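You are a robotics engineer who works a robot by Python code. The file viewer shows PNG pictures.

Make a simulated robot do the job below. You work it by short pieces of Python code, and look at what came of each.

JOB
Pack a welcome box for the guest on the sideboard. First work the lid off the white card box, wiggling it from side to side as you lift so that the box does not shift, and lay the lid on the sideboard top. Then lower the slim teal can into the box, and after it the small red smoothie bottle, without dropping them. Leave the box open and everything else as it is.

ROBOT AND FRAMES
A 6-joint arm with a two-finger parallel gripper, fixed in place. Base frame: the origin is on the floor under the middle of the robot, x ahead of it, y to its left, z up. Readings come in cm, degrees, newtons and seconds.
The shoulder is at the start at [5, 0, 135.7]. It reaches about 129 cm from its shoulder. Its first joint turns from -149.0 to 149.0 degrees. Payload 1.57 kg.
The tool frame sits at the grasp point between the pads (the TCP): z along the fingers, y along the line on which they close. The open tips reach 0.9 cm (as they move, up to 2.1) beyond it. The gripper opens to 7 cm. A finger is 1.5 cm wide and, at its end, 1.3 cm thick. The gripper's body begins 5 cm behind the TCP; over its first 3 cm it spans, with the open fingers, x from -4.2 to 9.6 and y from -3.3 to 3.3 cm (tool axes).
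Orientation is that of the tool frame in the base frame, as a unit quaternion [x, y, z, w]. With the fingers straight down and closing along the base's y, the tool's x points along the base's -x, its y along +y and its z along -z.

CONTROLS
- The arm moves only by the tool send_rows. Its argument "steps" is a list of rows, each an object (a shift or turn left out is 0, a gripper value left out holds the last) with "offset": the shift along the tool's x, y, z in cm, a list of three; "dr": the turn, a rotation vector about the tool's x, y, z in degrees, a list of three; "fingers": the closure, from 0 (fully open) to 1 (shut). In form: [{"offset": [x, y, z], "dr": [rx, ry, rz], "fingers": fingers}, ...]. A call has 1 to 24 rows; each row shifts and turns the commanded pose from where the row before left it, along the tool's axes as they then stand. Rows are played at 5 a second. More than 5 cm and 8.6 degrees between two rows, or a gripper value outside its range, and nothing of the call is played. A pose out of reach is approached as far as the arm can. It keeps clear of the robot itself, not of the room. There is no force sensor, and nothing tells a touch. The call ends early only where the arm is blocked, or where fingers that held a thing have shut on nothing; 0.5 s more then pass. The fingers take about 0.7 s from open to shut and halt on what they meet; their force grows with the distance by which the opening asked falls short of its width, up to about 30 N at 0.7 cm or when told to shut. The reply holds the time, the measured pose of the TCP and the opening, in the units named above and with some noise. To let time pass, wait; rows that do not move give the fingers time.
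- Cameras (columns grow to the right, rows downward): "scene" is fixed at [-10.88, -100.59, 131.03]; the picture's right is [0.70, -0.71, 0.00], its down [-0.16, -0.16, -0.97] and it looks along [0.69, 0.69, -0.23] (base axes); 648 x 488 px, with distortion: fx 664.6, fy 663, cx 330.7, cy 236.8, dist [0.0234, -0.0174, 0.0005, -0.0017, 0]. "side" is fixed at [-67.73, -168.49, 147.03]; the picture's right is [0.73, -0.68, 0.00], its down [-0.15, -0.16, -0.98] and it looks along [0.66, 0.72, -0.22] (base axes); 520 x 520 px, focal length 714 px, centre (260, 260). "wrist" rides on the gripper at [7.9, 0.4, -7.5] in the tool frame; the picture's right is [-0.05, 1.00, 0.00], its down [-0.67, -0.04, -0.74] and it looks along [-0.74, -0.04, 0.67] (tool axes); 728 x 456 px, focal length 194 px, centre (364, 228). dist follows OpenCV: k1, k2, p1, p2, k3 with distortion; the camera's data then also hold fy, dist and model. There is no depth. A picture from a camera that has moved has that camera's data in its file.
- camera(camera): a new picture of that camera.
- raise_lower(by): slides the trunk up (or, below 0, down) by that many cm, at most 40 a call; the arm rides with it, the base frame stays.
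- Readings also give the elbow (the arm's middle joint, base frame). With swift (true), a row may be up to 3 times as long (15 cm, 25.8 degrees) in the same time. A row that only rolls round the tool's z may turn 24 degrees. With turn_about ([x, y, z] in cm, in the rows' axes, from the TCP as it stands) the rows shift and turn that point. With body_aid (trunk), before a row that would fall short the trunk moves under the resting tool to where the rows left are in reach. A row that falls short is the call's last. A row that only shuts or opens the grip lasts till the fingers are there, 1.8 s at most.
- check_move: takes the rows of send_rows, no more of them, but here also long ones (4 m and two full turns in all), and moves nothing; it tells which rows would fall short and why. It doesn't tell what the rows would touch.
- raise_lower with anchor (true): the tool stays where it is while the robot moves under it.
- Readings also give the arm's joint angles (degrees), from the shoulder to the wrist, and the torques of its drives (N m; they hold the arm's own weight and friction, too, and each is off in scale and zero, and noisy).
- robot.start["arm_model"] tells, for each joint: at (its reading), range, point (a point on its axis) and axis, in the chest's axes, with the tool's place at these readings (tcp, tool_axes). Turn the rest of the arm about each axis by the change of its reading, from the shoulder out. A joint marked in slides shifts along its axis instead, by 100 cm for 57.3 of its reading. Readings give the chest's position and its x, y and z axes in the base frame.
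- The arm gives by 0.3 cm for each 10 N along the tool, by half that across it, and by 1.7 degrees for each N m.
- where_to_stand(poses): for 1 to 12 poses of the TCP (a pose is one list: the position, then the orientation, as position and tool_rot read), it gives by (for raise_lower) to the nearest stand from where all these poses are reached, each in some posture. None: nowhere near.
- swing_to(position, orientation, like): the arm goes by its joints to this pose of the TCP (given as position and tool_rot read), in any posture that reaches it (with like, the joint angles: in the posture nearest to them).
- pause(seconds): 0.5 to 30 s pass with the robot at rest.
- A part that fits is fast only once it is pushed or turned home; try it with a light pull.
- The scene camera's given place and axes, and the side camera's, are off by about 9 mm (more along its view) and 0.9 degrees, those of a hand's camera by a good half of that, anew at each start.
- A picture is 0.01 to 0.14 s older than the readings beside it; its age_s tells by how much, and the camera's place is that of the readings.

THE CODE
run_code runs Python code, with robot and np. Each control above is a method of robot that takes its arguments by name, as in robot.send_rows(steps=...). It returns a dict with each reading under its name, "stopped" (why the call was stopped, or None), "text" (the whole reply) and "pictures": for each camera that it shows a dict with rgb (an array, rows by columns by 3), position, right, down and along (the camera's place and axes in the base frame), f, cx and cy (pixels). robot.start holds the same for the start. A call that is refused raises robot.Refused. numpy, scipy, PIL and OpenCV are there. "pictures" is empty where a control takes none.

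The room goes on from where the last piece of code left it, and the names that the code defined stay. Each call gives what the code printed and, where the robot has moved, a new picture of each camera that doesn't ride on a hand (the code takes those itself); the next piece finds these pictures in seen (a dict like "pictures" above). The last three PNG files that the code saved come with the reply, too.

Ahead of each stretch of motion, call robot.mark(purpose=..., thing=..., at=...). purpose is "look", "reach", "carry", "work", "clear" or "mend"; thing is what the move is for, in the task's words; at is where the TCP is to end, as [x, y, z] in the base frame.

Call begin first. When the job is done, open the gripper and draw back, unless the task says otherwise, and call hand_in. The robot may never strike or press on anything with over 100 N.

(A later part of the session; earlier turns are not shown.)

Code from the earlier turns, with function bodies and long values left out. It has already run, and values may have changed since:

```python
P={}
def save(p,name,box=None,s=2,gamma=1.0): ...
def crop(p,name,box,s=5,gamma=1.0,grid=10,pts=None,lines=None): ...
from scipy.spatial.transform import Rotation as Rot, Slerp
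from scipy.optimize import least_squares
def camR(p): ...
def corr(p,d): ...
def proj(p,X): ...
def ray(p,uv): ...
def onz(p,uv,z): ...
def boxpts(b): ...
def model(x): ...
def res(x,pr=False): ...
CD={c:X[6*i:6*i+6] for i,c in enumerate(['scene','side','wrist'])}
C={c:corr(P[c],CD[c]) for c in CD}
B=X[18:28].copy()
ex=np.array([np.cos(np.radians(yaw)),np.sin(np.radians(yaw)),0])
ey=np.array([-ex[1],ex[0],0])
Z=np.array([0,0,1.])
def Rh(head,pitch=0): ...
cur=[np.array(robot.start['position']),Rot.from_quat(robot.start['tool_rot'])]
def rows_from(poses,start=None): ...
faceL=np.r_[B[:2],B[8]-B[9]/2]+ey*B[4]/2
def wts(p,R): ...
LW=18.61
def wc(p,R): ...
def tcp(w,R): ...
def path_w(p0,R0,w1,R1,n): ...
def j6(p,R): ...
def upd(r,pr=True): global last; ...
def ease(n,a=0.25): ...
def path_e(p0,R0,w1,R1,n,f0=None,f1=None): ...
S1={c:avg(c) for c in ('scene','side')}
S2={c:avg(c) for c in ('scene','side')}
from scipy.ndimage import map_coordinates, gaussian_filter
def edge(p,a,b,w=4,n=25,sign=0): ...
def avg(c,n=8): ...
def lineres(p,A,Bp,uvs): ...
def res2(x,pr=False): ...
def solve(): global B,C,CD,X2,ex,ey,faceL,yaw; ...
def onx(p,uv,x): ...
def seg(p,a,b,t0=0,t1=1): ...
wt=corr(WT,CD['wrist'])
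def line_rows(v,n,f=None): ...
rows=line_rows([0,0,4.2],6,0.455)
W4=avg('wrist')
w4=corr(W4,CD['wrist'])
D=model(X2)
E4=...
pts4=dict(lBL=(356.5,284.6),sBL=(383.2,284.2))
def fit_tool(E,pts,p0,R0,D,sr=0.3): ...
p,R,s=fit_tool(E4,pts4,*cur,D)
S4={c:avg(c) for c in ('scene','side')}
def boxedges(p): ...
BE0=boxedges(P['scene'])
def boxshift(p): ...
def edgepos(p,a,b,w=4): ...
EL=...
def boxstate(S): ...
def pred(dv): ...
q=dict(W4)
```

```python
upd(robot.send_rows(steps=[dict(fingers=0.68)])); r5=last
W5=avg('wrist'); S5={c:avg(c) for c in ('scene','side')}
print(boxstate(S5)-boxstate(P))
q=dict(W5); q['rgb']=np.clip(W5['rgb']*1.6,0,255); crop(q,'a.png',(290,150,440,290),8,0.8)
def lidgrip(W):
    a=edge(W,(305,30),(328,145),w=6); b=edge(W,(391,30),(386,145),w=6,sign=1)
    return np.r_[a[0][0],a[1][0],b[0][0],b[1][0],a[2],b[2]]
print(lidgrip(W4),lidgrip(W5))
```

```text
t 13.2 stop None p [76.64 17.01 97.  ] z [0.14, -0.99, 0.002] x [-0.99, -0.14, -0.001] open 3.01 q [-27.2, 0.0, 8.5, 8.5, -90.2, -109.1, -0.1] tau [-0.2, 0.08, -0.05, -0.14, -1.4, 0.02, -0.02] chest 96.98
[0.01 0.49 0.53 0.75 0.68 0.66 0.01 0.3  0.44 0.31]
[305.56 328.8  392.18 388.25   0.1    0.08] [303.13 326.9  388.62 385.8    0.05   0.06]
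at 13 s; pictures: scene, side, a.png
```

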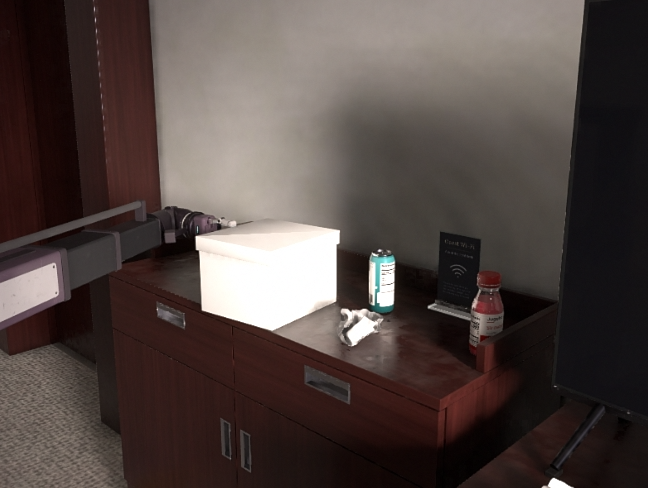

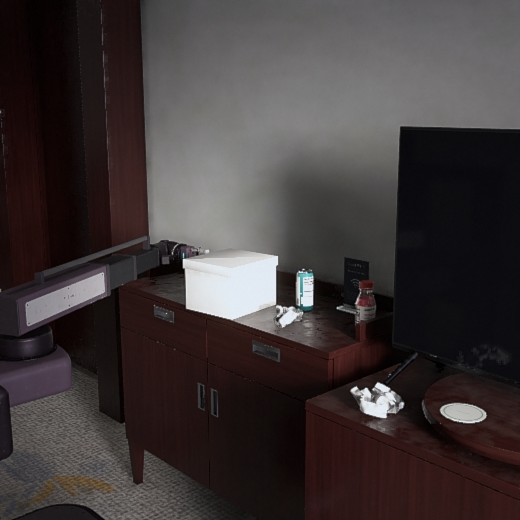

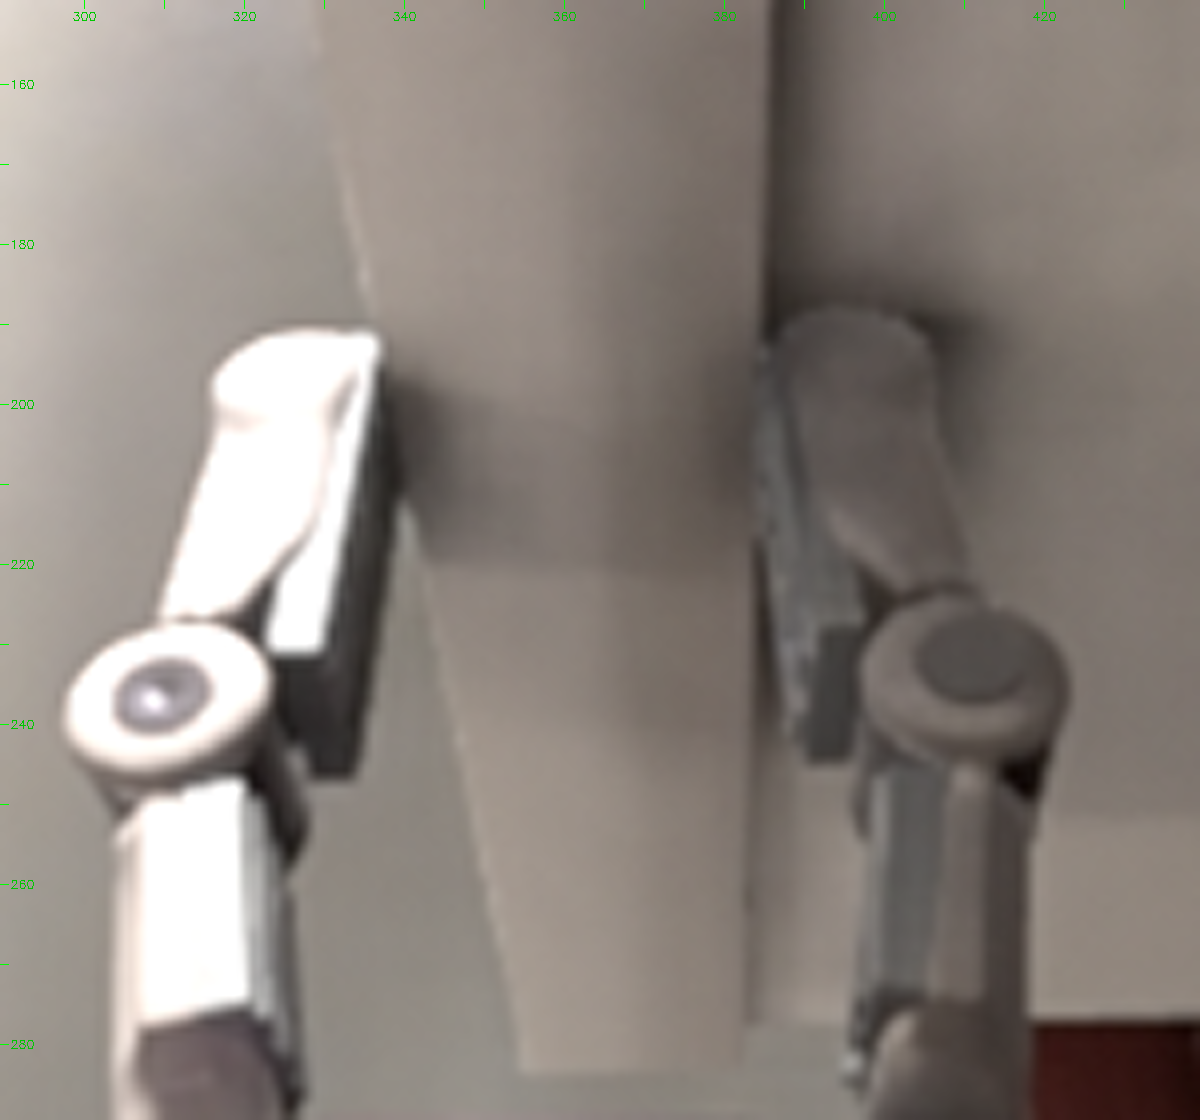

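```python
def boxin(W,guess=None):
    g=guess or ((700,93),(520,267))
    e=edge(W,*g,w=14,sign=-1); return e
def status(tag=None):
    global Wl,Sl
    Wl=avg('wrist',4); Sl={c:avg(c,4) for c in ('scene','side')}
    print('box',boxstate(Sl)-boxstate(P)); print('grip',lidgrip(Wl))
    crop(Sl['scene'],'a.png',(180,185,360,345),6,1.6); save(Wl,'b.png',None,1.5,0.6)
robot.mark(purpose='work',thing='lid of the white card box',at=[76.6,17.0,101.0])
upd(robot.raise_lower(by=0.4)); status()
print(edge(W5,(700,93),(520,267),w=12),edge(Wl,(700,93),(520,267),w=12))
```

```text
t 13.9 stop None p [76.64 17.22 97.37] z [0.141, -0.99, 0.001] x [-0.99, -0.141, 0.0] open 3.01 q [-27.2, 0.0, 8.5, 8.5, -90.1, -109.1, 0.0] tau [-0.23, 0.1, -0.23, -0.26, -1.45, 0.03, -0.08] chest 97.41
box [0.01 0.49 0.53 0.75 0.64 0.69 0.01 0.3  0.44 0.31]
grip [303.14 326.88 388.59 385.76   0.04   0.08]
(array([697.93,  90.86]), array([519.04, 266.01]), 0.05) (array([701.53,  94.59]), array([520.61, 267.63]), 0.05)
at 14 s; pictures: scene, side, a.png, b.png
```

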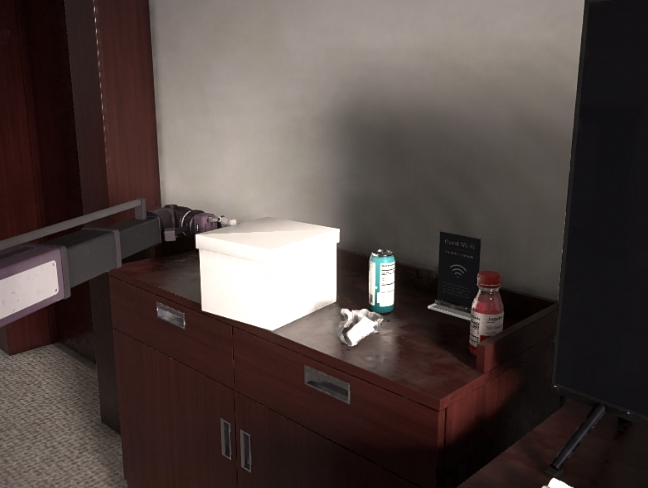

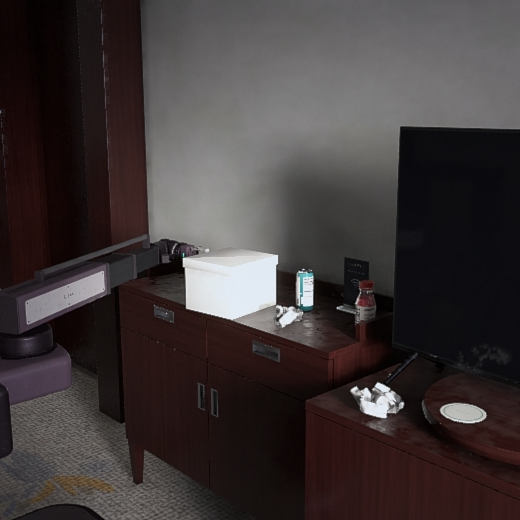

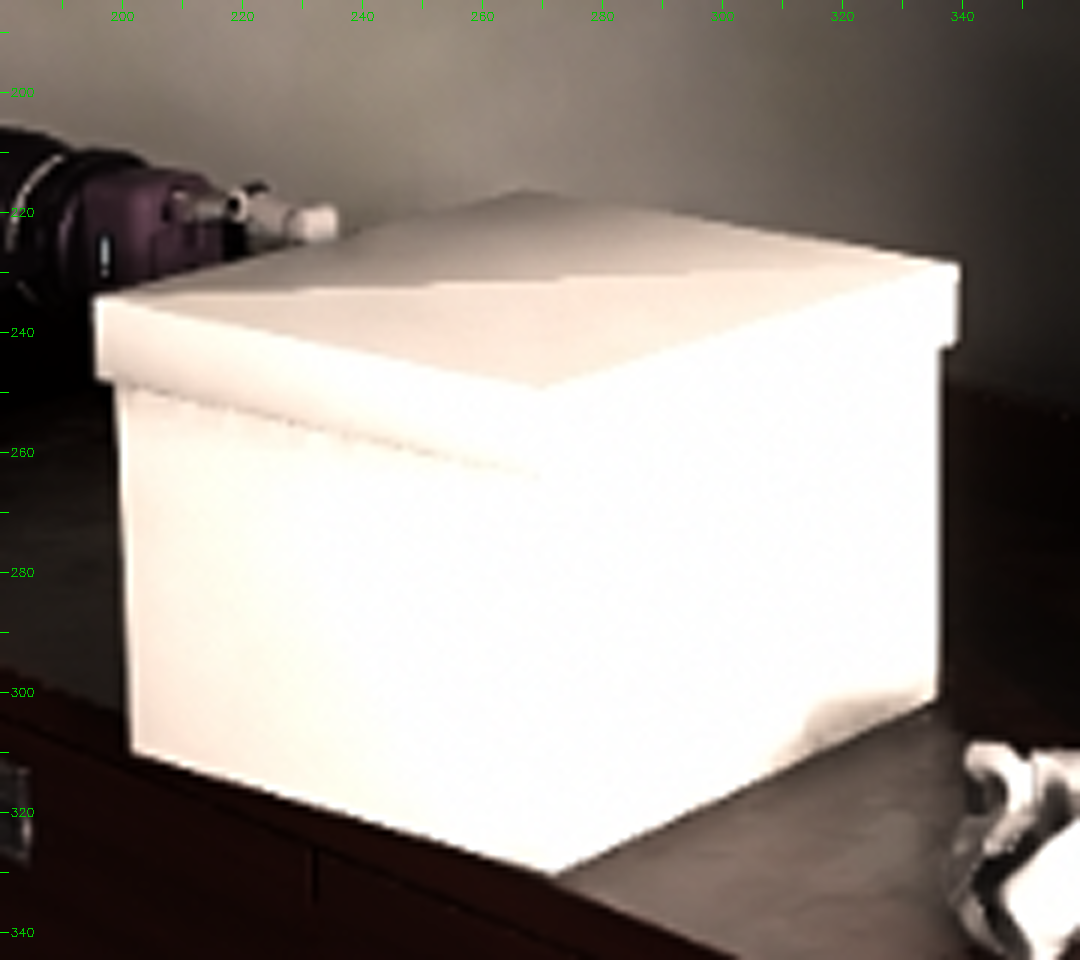

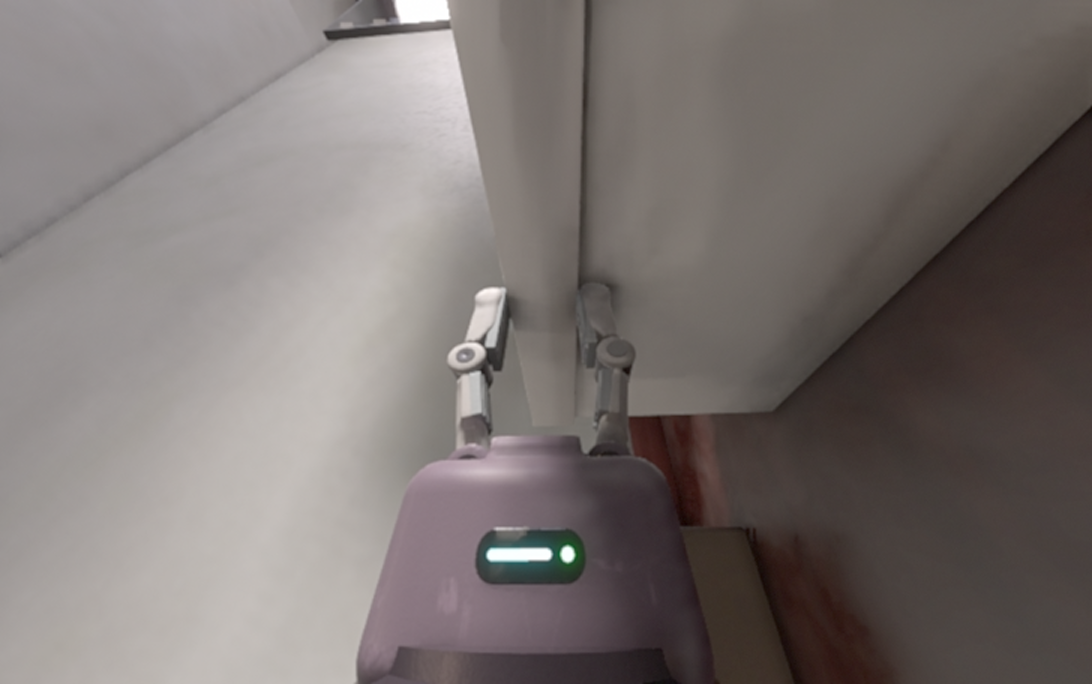

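```python
LC=np.array([0,0,1.85+B[4]/2])   # lid centre in tool frame
def wiggle_rows(pattern,roll,lat,yw,lift):
    poses=[]; n=len(pattern)
    for i,s in enumerate(pattern):
        R=Rot.from_rotvec(np.radians([0,yw*s,roll*s]))
        c=LC+np.array([lat*s,-lift*(i+1)/n,0]); poses.append((c-R.apply(LC),R))
    return rows_from(poses,(np.zeros(3),Rot.identity()))
rows=wiggle_rows([.8,1,-.8,-1,0],1.5,0.12,0,0.3)
print(robot.check_move(steps=rows)['text'])
upd(robot.send_rows(steps=rows)); status(); print(edge(Wl,(700,93),(520,267),w=14))
```

```text
every row is in reach
t 15.4 stop None p [76.49 17.05 97.44] z [0.14, -0.99, -0.002] x [-0.99, -0.14, 0.001] open 3.01 q [-27.3, 0.0, 8.5, 8.5, -89.9, -109.2, 0.0] tau [-0.08, 0.09, 0.17, 0.1, -1.4, -0.03, -0.05] chest 97.52
box [-0.    0.53  0.61  0.75  0.09  0.65  0.    0.32  0.49  0.31]
grip [303.14 326.87 388.67 385.81   0.06   0.06]
(array([701.12,  94.16]), array([520.35, 267.36]), 0.04)
at 15 s; pictures: scene, side, a.png, b.png
```

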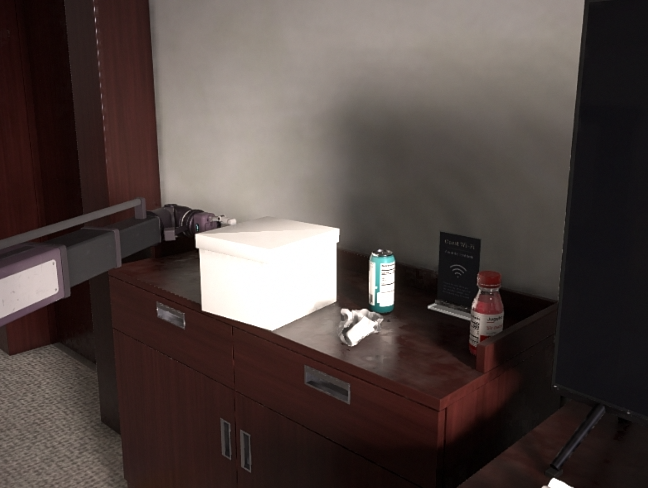

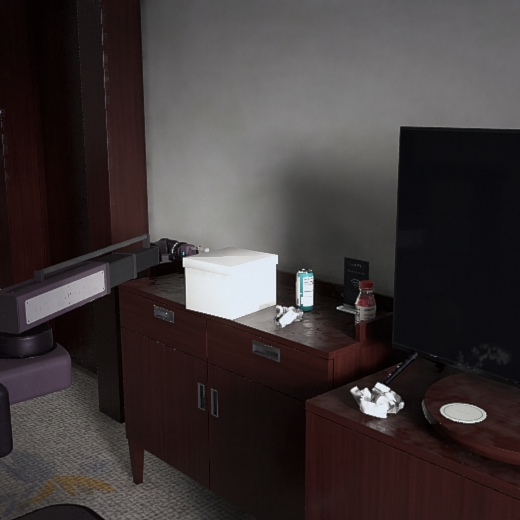

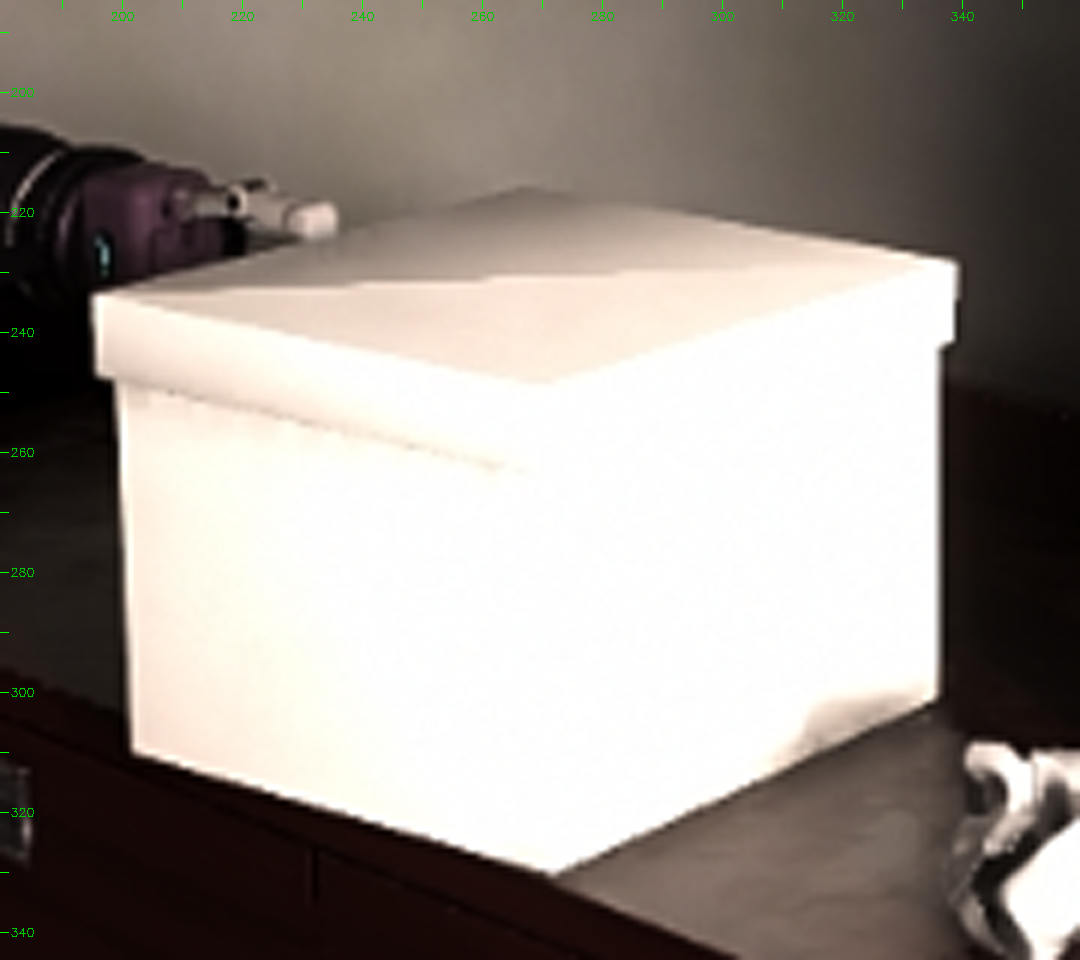

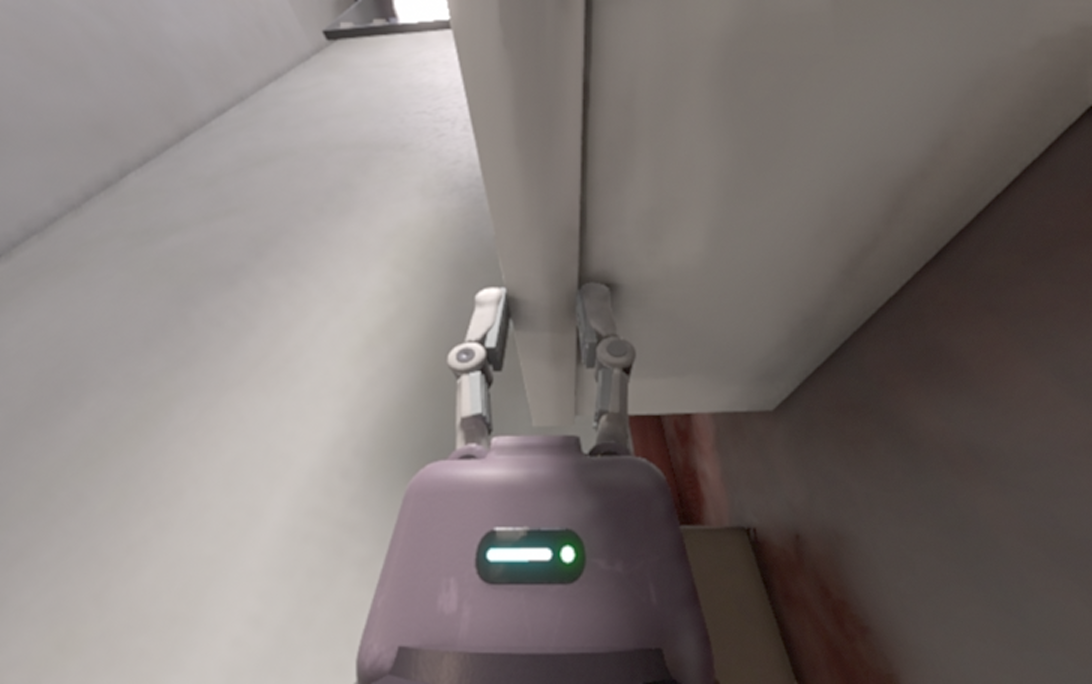

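```python
rows=wiggle_rows([.6,.7,-.8,-.9,.9,1,-1,-1,0],2.5,0.2,0,1.1)
upd(robot.send_rows(steps=rows)); print(last['text']); status(); print(edge(Wl,(700,93),(520,267),w=20))
```

```text
t 15.7 stop None p [76.49 17.05 97.44] z [0.14, -0.99, -0.002] x [-0.99, -0.14, 0.001] open 3.01 q [-27.3, 0.0, 8.5, 8.5, -89.9, -109.2, 0.0] tau [0.03, 0.1, 0.06, -0.03, -1.37, 0.01, -0.03] chest 97.52
time_s: 15.7
position: [76.49, 17.05, 97.44]
tool_rot: [-0.05, 0.706, -0.705, 0.049]
opening: 3.01
joint angles: [-27.3, 0.0, 8.5, 8.5, -89.9, -109.2, 0.0]
joint torques: [0.03, 0.1, 0.06, -0.03, -1.37, 0.01, -0.03]
elbow: [65.08, 31.4, 97.6]
out of reach, approached as far as the arm can: row 1 (row 1: the arm can't take that pose from this posture; short by 0.4 cm and 2.0 degrees)
joints allow a turn about the tool's z of: [170.0, -170.0]
trunk travel left (down, up): [-46.9, 50.1]
chest position: [0.01, 0.11, 97.52]
chest axes: [[1.0, 0.0, 0.0], [0.0, 1.0, -0.0001], [0.0, 0.0001, 1.0]]
box [0.   0.53 0.61 0.75 0.08 0.64 0.   0.32 0.49 0.31]
grip [303.15 326.85 388.67 385.82   0.06   0.04]
(array([701.23,  94.28]), array([520.4 , 267.41]), 0.03)
at 16 s; pictures: scene, side, a.png, b.png
```

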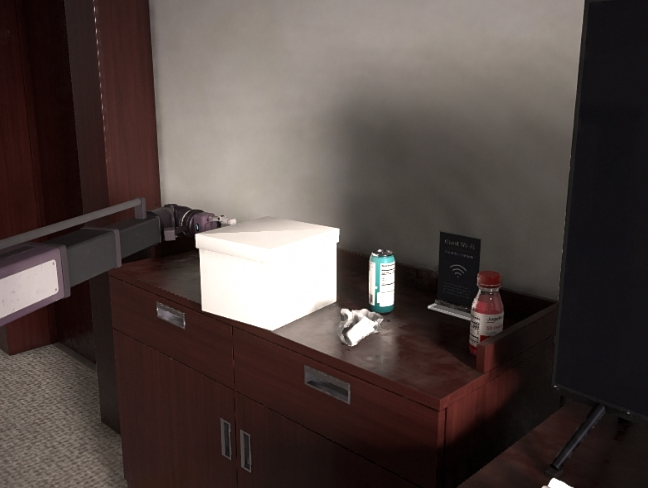

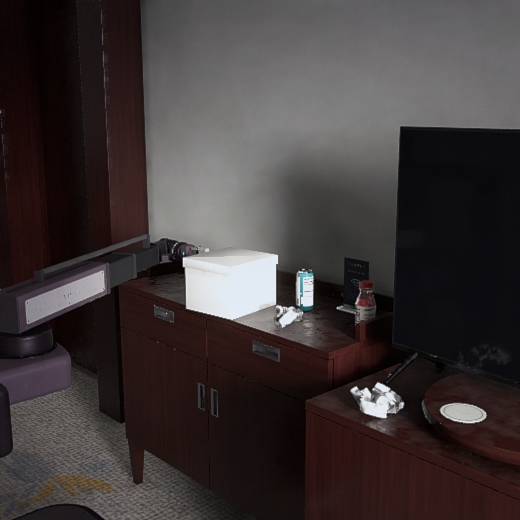

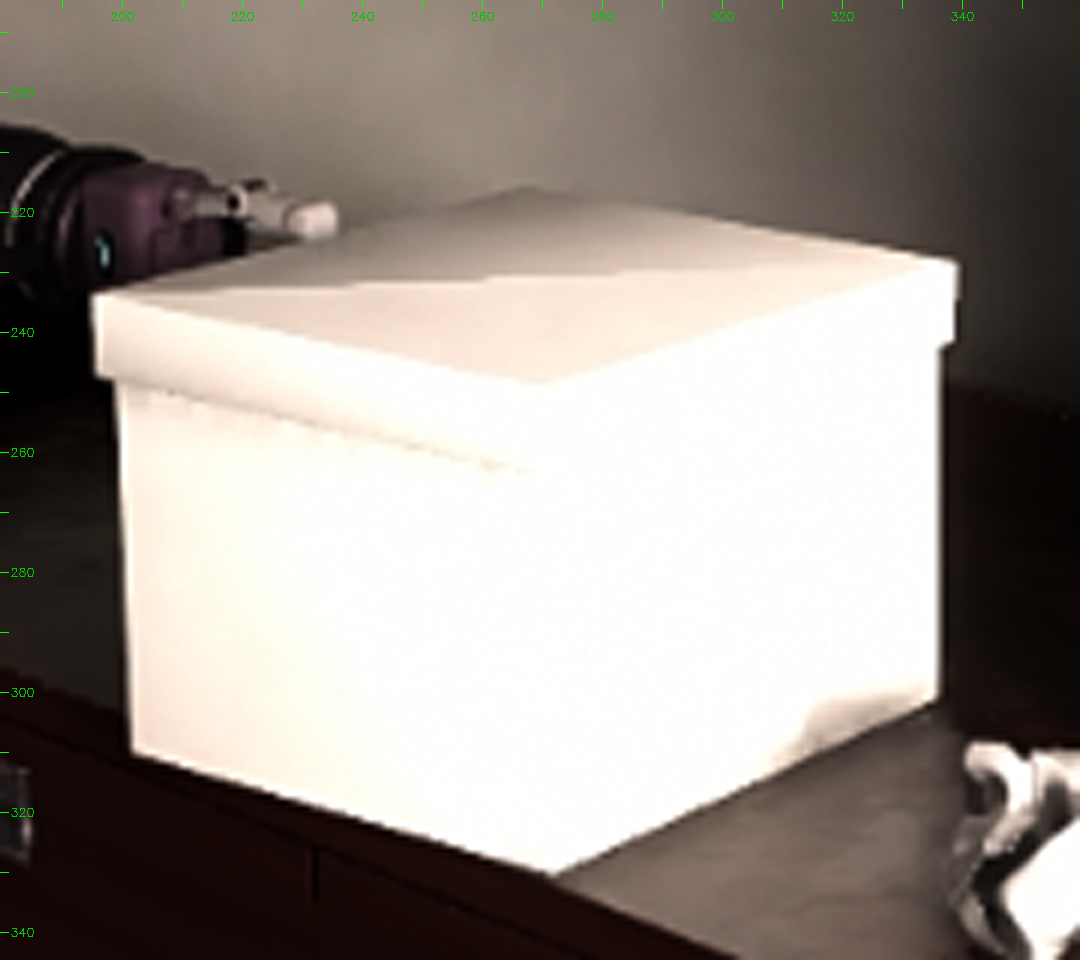

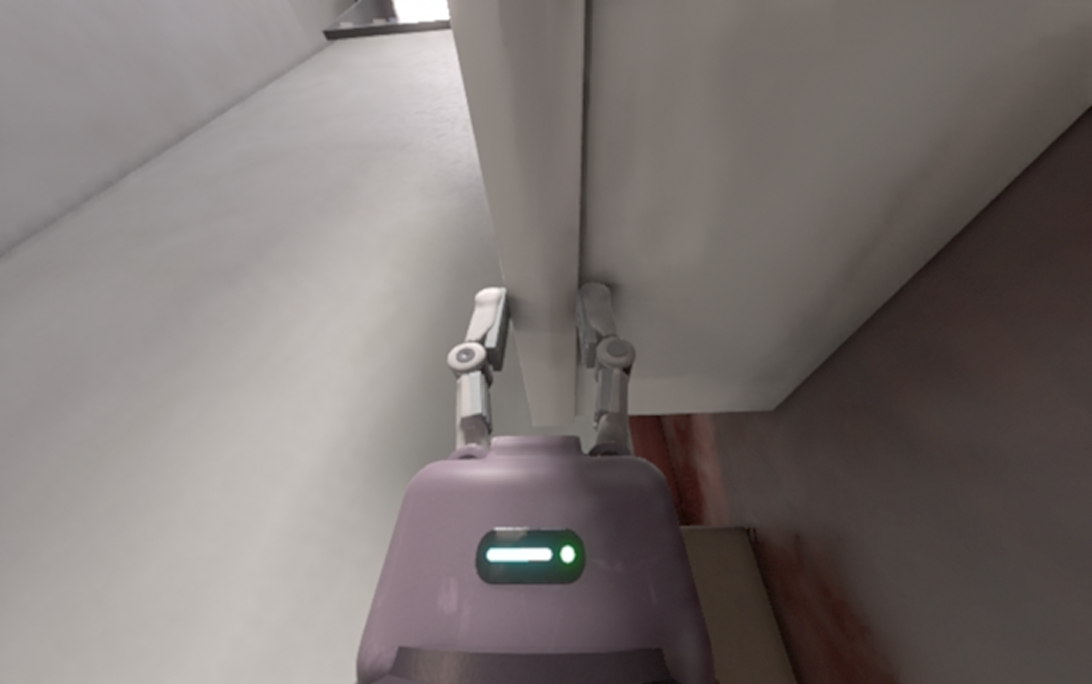

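```python
def ok(rows): return robot.check_move(steps=rows)['text'].startswith('every')
def zwin():
    u=cur[1].inv().apply(Z)
    return [float(round(d,2)) for d in np.arange(-.8,.81,.1) if ok([dict(offset=[float(v) for v in u*d],dr=[0,0,8])])]
print(zwin())
def wiggle_rows(pattern,roll,lat,pitch,yw=0):
    poses=[]; n=len(pattern); w=np.array([0,0,-LW])
    for i,s in enumerate(pattern):
        Rp=Rot.from_rotvec(np.radians([pitch*(i+1)/n,0,0]))
        R=Rp*Rot.from_rotvec(np.radians([0,yw*s,roll*s]))
        c=w+Rp.apply(LC-w)+np.array([lat*s,0,0]); poses.append((c-R.apply(LC),R))
    return rows_from(poses,(np.zeros(3),Rot.identity()))
rows=wiggle_rows([.8,1,-.8,-1,0],2.2,0.2,0.55); print(rows[-1], ok(rows))
```

```text
[-0.3, -0.2, -0.1, -0.0, 0.1, 0.2, 0.3]
{'offset': [0.2012241264634199, -0.02802471637711577, -3.429701706819332e-05], 'dr': [0.10998648480670993, 0.002111848394881257, 2.199999324223772]} True
at 16 s; pictures: scene, side
```

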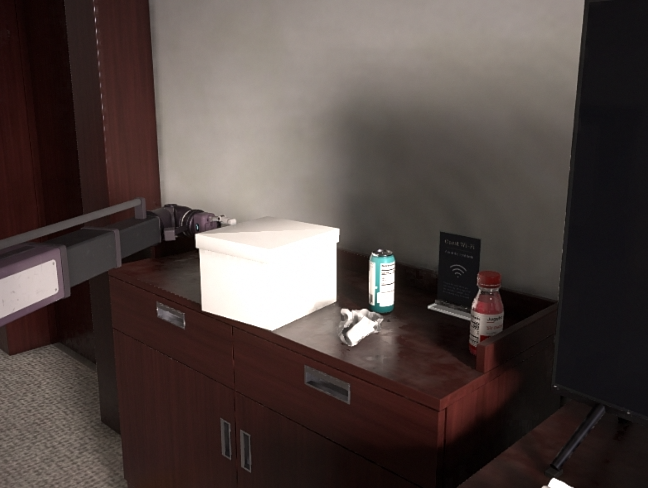

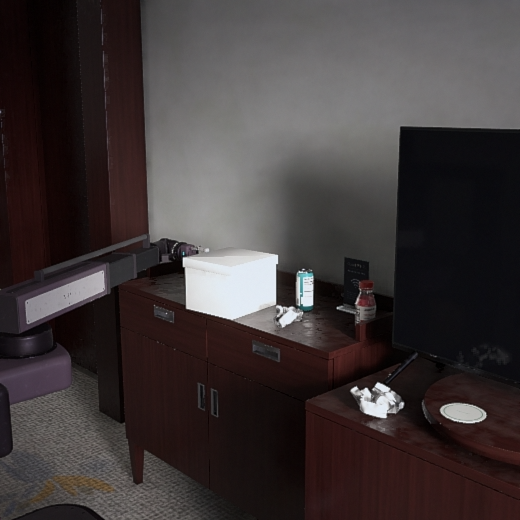

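```python
upd(robot.raise_lower(by=0.35))
rows=wiggle_rows([.7,.85,-.8,-.9,.9,1,-.9,-1,0],2.8,0.2,0.8); print(ok(rows))
if ok(rows): upd(robot.send_rows(steps=rows))
status(); print(edge(Wl,(704,97),(523,270),w=20))
```

```text
t 16.3 stop None p [76.61 17.28 97.78] z [0.14, -0.99, -0.0] x [-0.99, -0.14, 0.001] open 3.01 q [-27.3, 0.0, 8.5, 8.5, -90.0, -109.2, 0.0] tau [-0.4, 0.04, 0.17, 0.08, -1.45, 0.0, -0.07] chest 97.72
True
t 18.7 stop None p [76.58 17.   98.22] z [0.147, -0.989, 0.02] x [-0.989, -0.147, 0.001] open 3.01 q [-27.2, 0.0, 8.5, 8.5, -91.3, -108.8, -0.4] tau [0.16, 0.1, 0.06, -0.01, -1.44, -0.07, 0.02] chest 97.72
box [-0.04  0.72  0.86  0.83  0.57  1.32 -0.01  0.41  0.65  0.32]
grip [303.15 326.85 388.65 385.8    0.04   0.07]
(array([714.4 , 107.88]), array([525.82, 272.95]), 0.03)
at 19 s; pictures: scene, side, a.png, b.png
```

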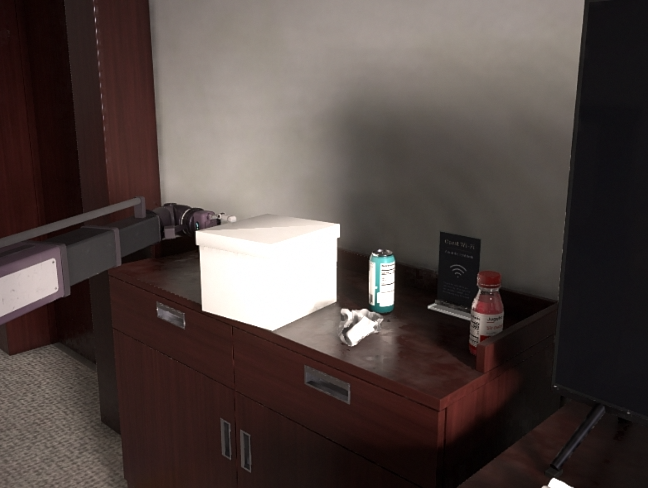

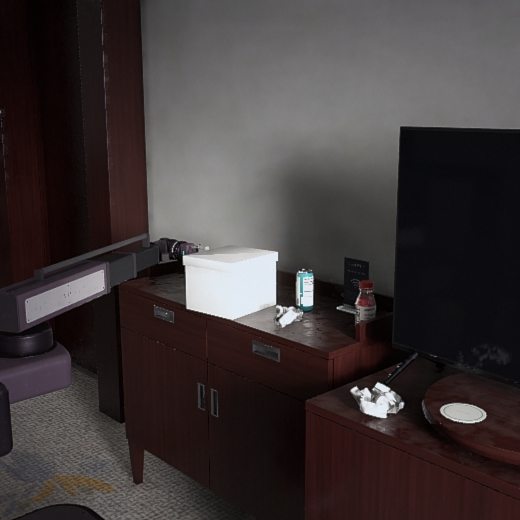

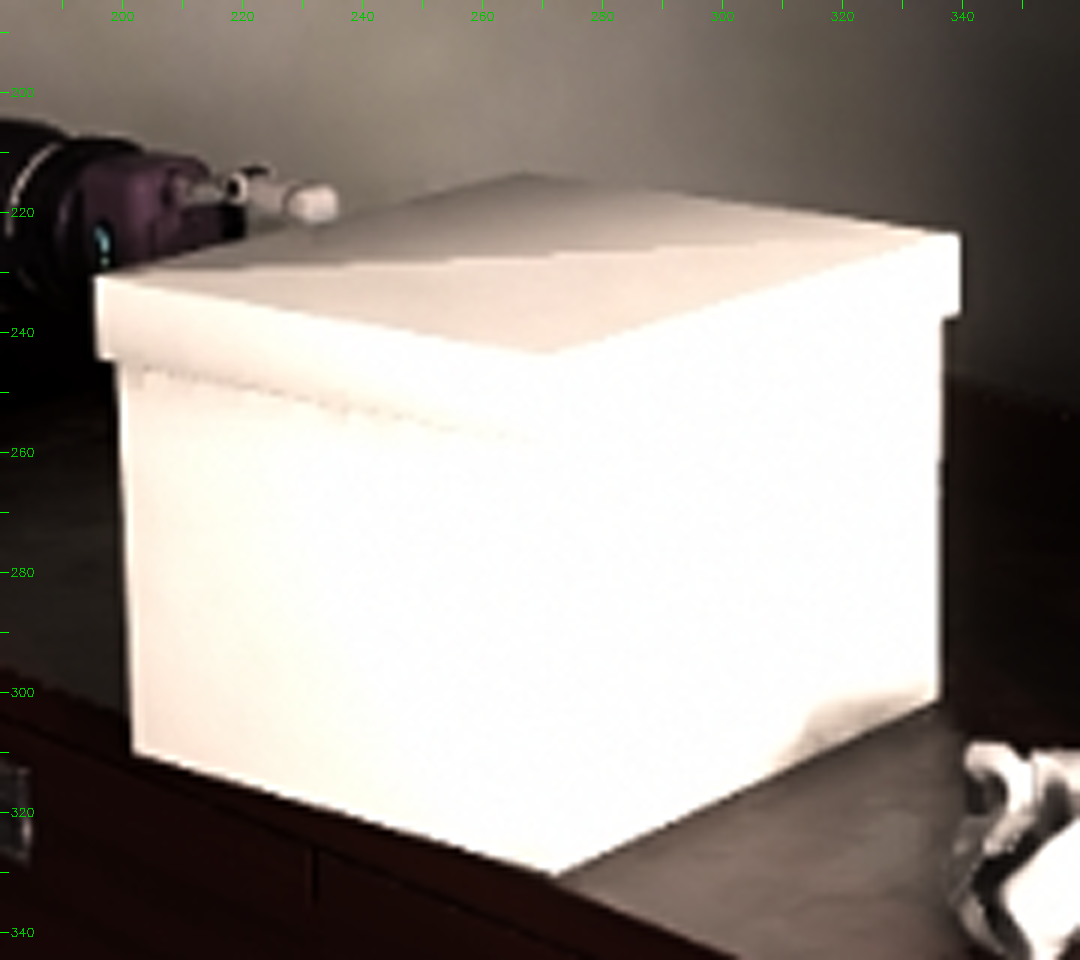

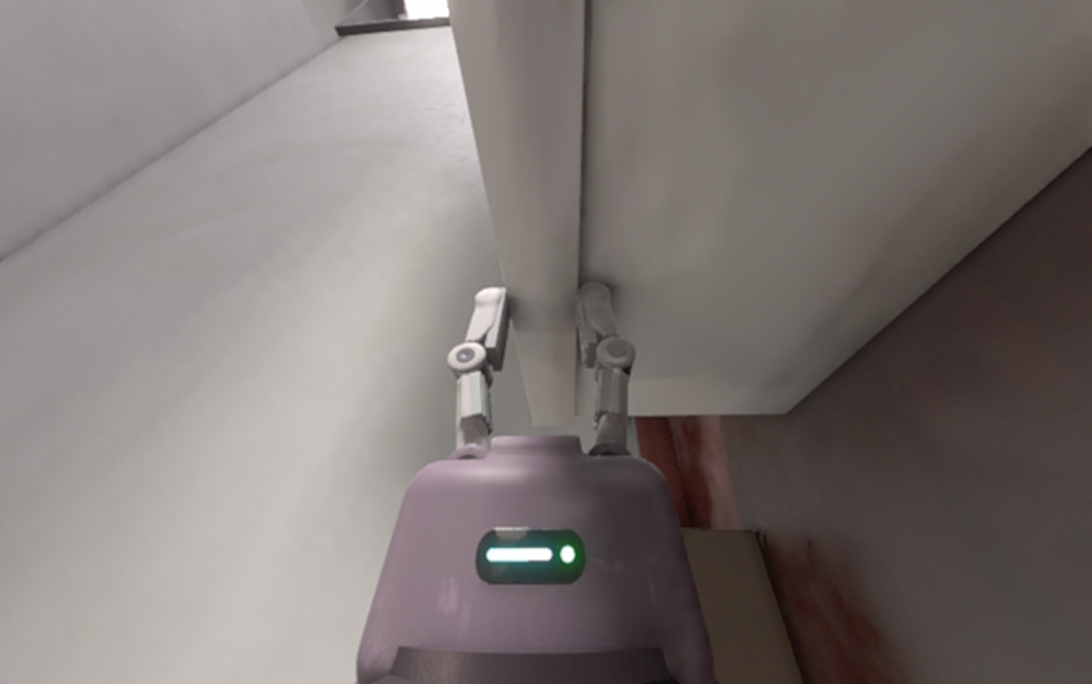

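```python
upd(robot.raise_lower(by=0.4))
rows=wiggle_rows([.8,1,-.9,-1,.9,1,-.9,-1,0],3.5,0.3,0.6); print(ok(rows))
if ok(rows): upd(robot.send_rows(steps=rows))
status(); print(edge(Wl,(714,107),(526,273),w=12))
```

```text
t 19.3 stop None p [76.67 17.01 98.53] z [0.147, -0.989, 0.02] x [-0.989, -0.147, 0.001] open 3.01 q [-27.2, 0.0, 8.5, 8.5, -91.3, -108.9, -0.4] tau [-0.24, 0.11, 0.04, -0.06, -1.32, 0.04, -0.01] chest 98.15
True
t 21.6 stop None p [76.6  17.04 98.92] z [0.144, -0.989, 0.029] x [-0.99, -0.144, 0.005] open 3.01 q [-27.2, 0.0, 8.4, 8.4, -91.8, -109.0, -0.8] tau [0.0, 0.07, -0.76, -0.79, -1.37, -0.07, -0.03] chest 98.31
box [-0.08  1.01  1.24  1.39 -1.49  1.58 -0.04  0.55  0.91  0.98]
grip [303.13 326.81 388.7  385.87   0.04   0.05]
(array([722.55, 116.68]), array([529.6 , 277.07]), 0.05)
at 22 s; pictures: scene, side, a.png, b.png
```

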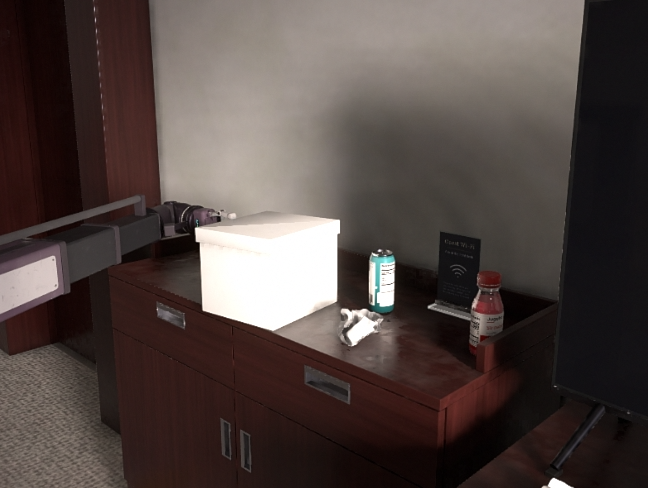

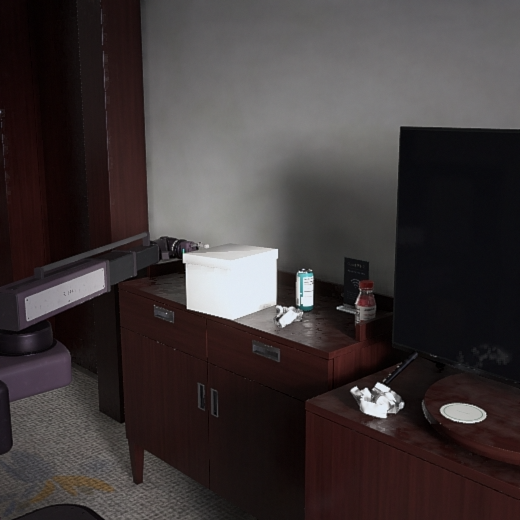

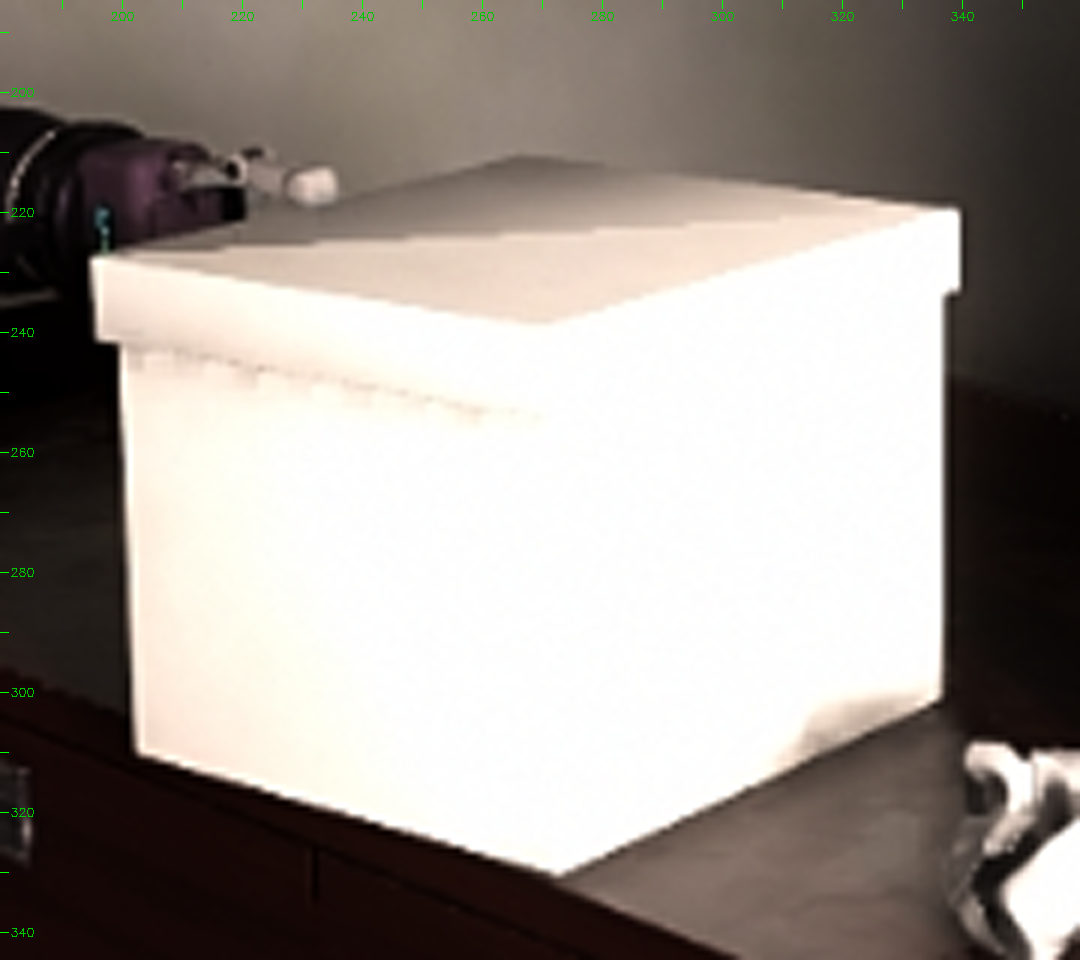

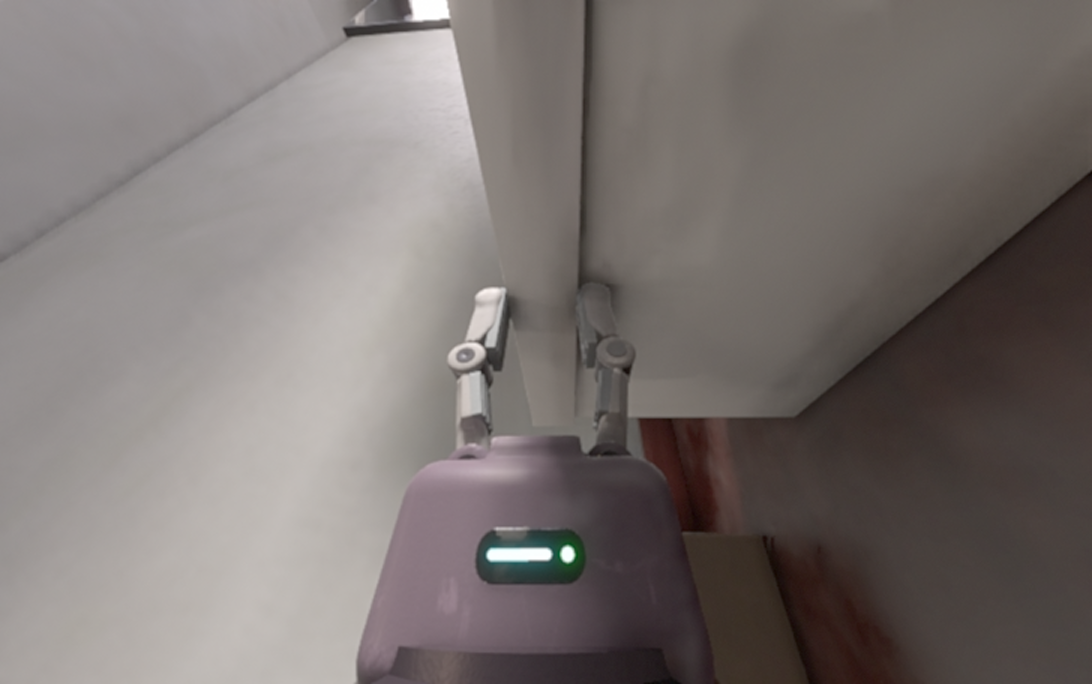

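```python
upd(robot.raise_lower(by=3.8)); status()
Rc=Rh(-81.75,-1.4)
Rl=Rh(0,0.0); pl=np.array([65.6,37,83.7])
for n in (14,15,16,17,18):
    pp=path_e(cur[0],Rc,wc(pl,Rl),Rl,n); rows=rows_from(pp,(cur[0],Rc))
    print(n,max(np.linalg.norm(r['dr']) for r in rows),robot.check_move(steps=rows)['text'])
```

```text
t 22.5 stop None p [ 76.51  16.88 102.55] z [0.144, -0.989, 0.031] x [-0.99, -0.144, 0.005] open 3.01 q [-27.2, 0.0, 8.4, 8.4, -91.9, -109.0, -0.9] tau [-0.3, 0.11, 0.02, -0.15, -1.46, 0.05, -0.06] chest 101.92
box [-0.08  1.01  1.24  1.39 -1.7   3.86 -0.04  0.55  0.91  0.98]
grip [303.18 326.76 391.53 382.41   0.04   1.38]
14 7.113291377501306 every row is in reach
15 6.640402630739758 every row is in reach
16 6.228929930198533 every row is in reach
17 5.865107097086509 every row is in reach
18 5.539748789845256 every row is in reach
at 22 s; pictures: scene, side, a.png, b.png
```

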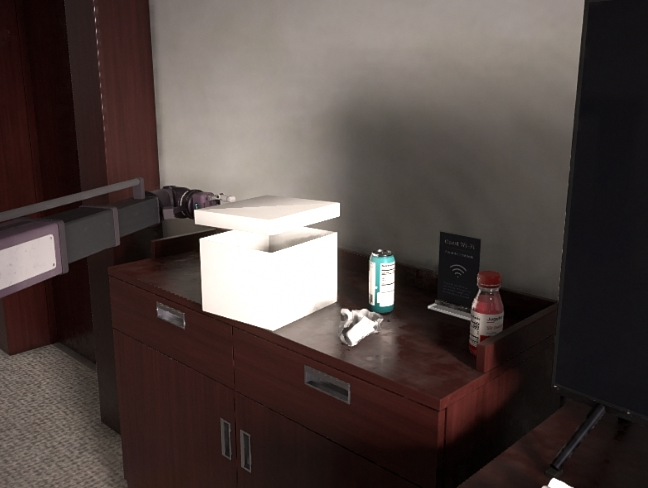

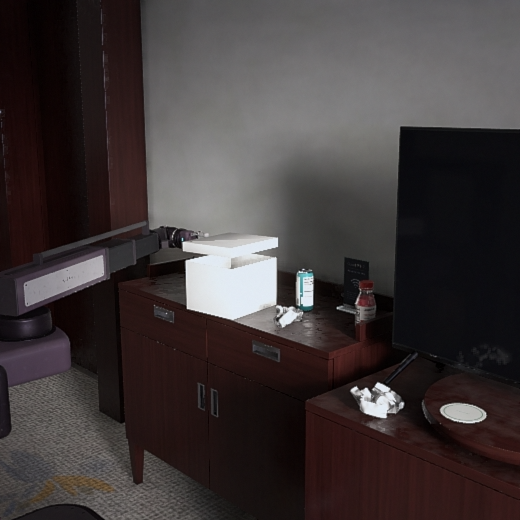

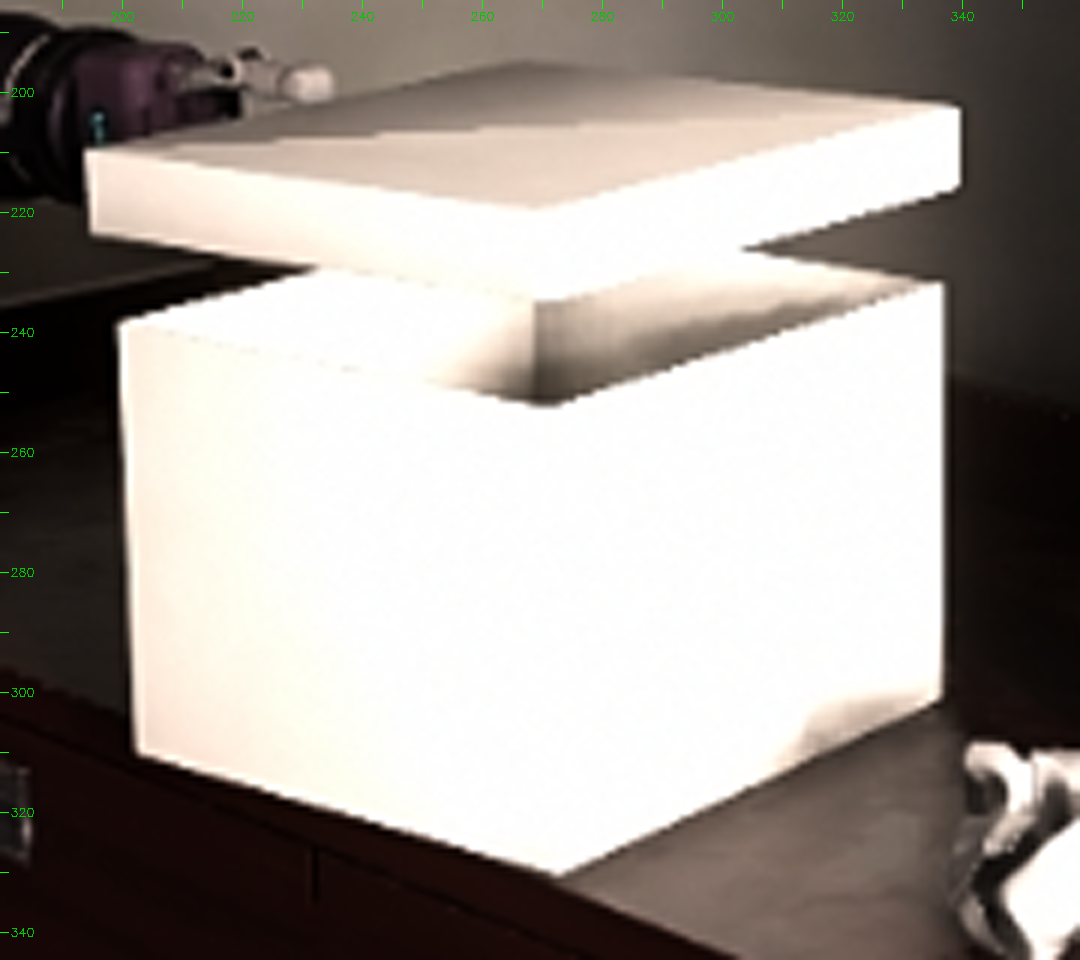

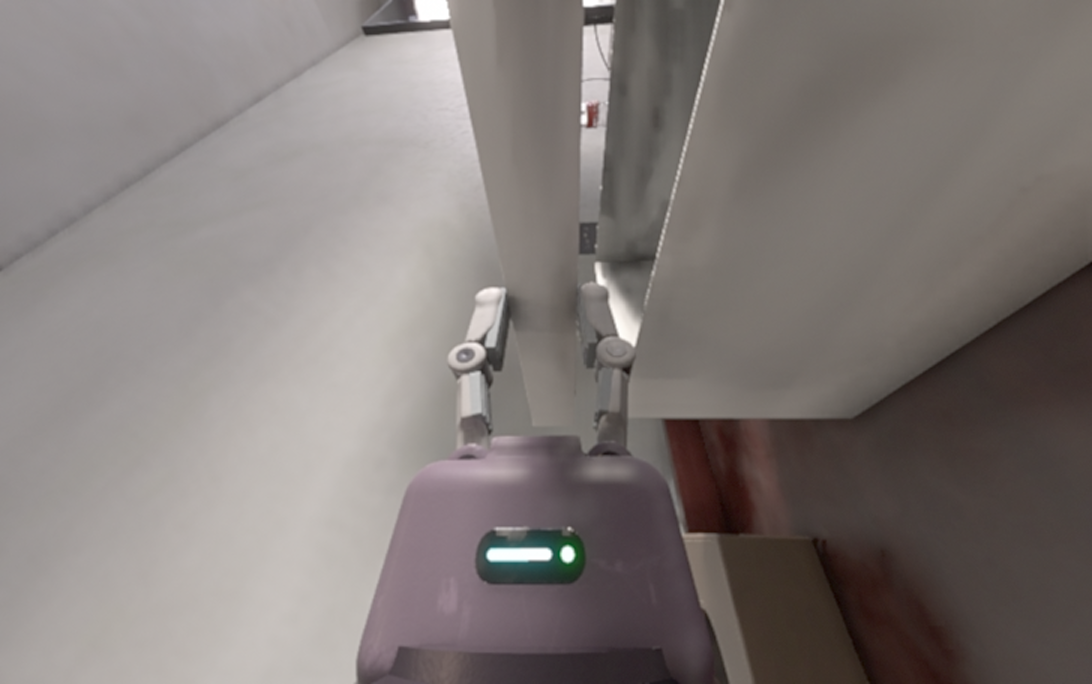

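```python
pl=np.array([65.85,37,83.7])
pp=path_e(cur[0],Rc,wc(pl,Rl),Rl,17); rows=rows_from(pp,(cur[0],Rc))
assert ok(rows)
robot.mark(purpose='carry',thing='lid of the white card box',at=[float(v) for v in pl])
upd(robot.send_rows(steps=rows)); print([l for l in last['text'].split('\n') if 'reach' in l])
W6=avg('wrist'); r6=last; save(W6,'a.png',None,2,0.6); print(lidgrip(W6))
```

```text
t 26.2 stop None p [ 65.94  37.18 101.92] z [1.0, -0.002, 0.002] x [-0.002, -1.0, 0.012] open 3.01 q [-41.3, 0.0, 2.4, 2.4, -90.1, -41.4, -0.5] tau [0.22, 0.06, -0.17, -0.25, -1.0, 0.1, -0.04] chest 101.99
[]
[302.67 326.58 387.2  384.41   0.04   0.06]
at 26 s; pictures: scene, side, a.png
```

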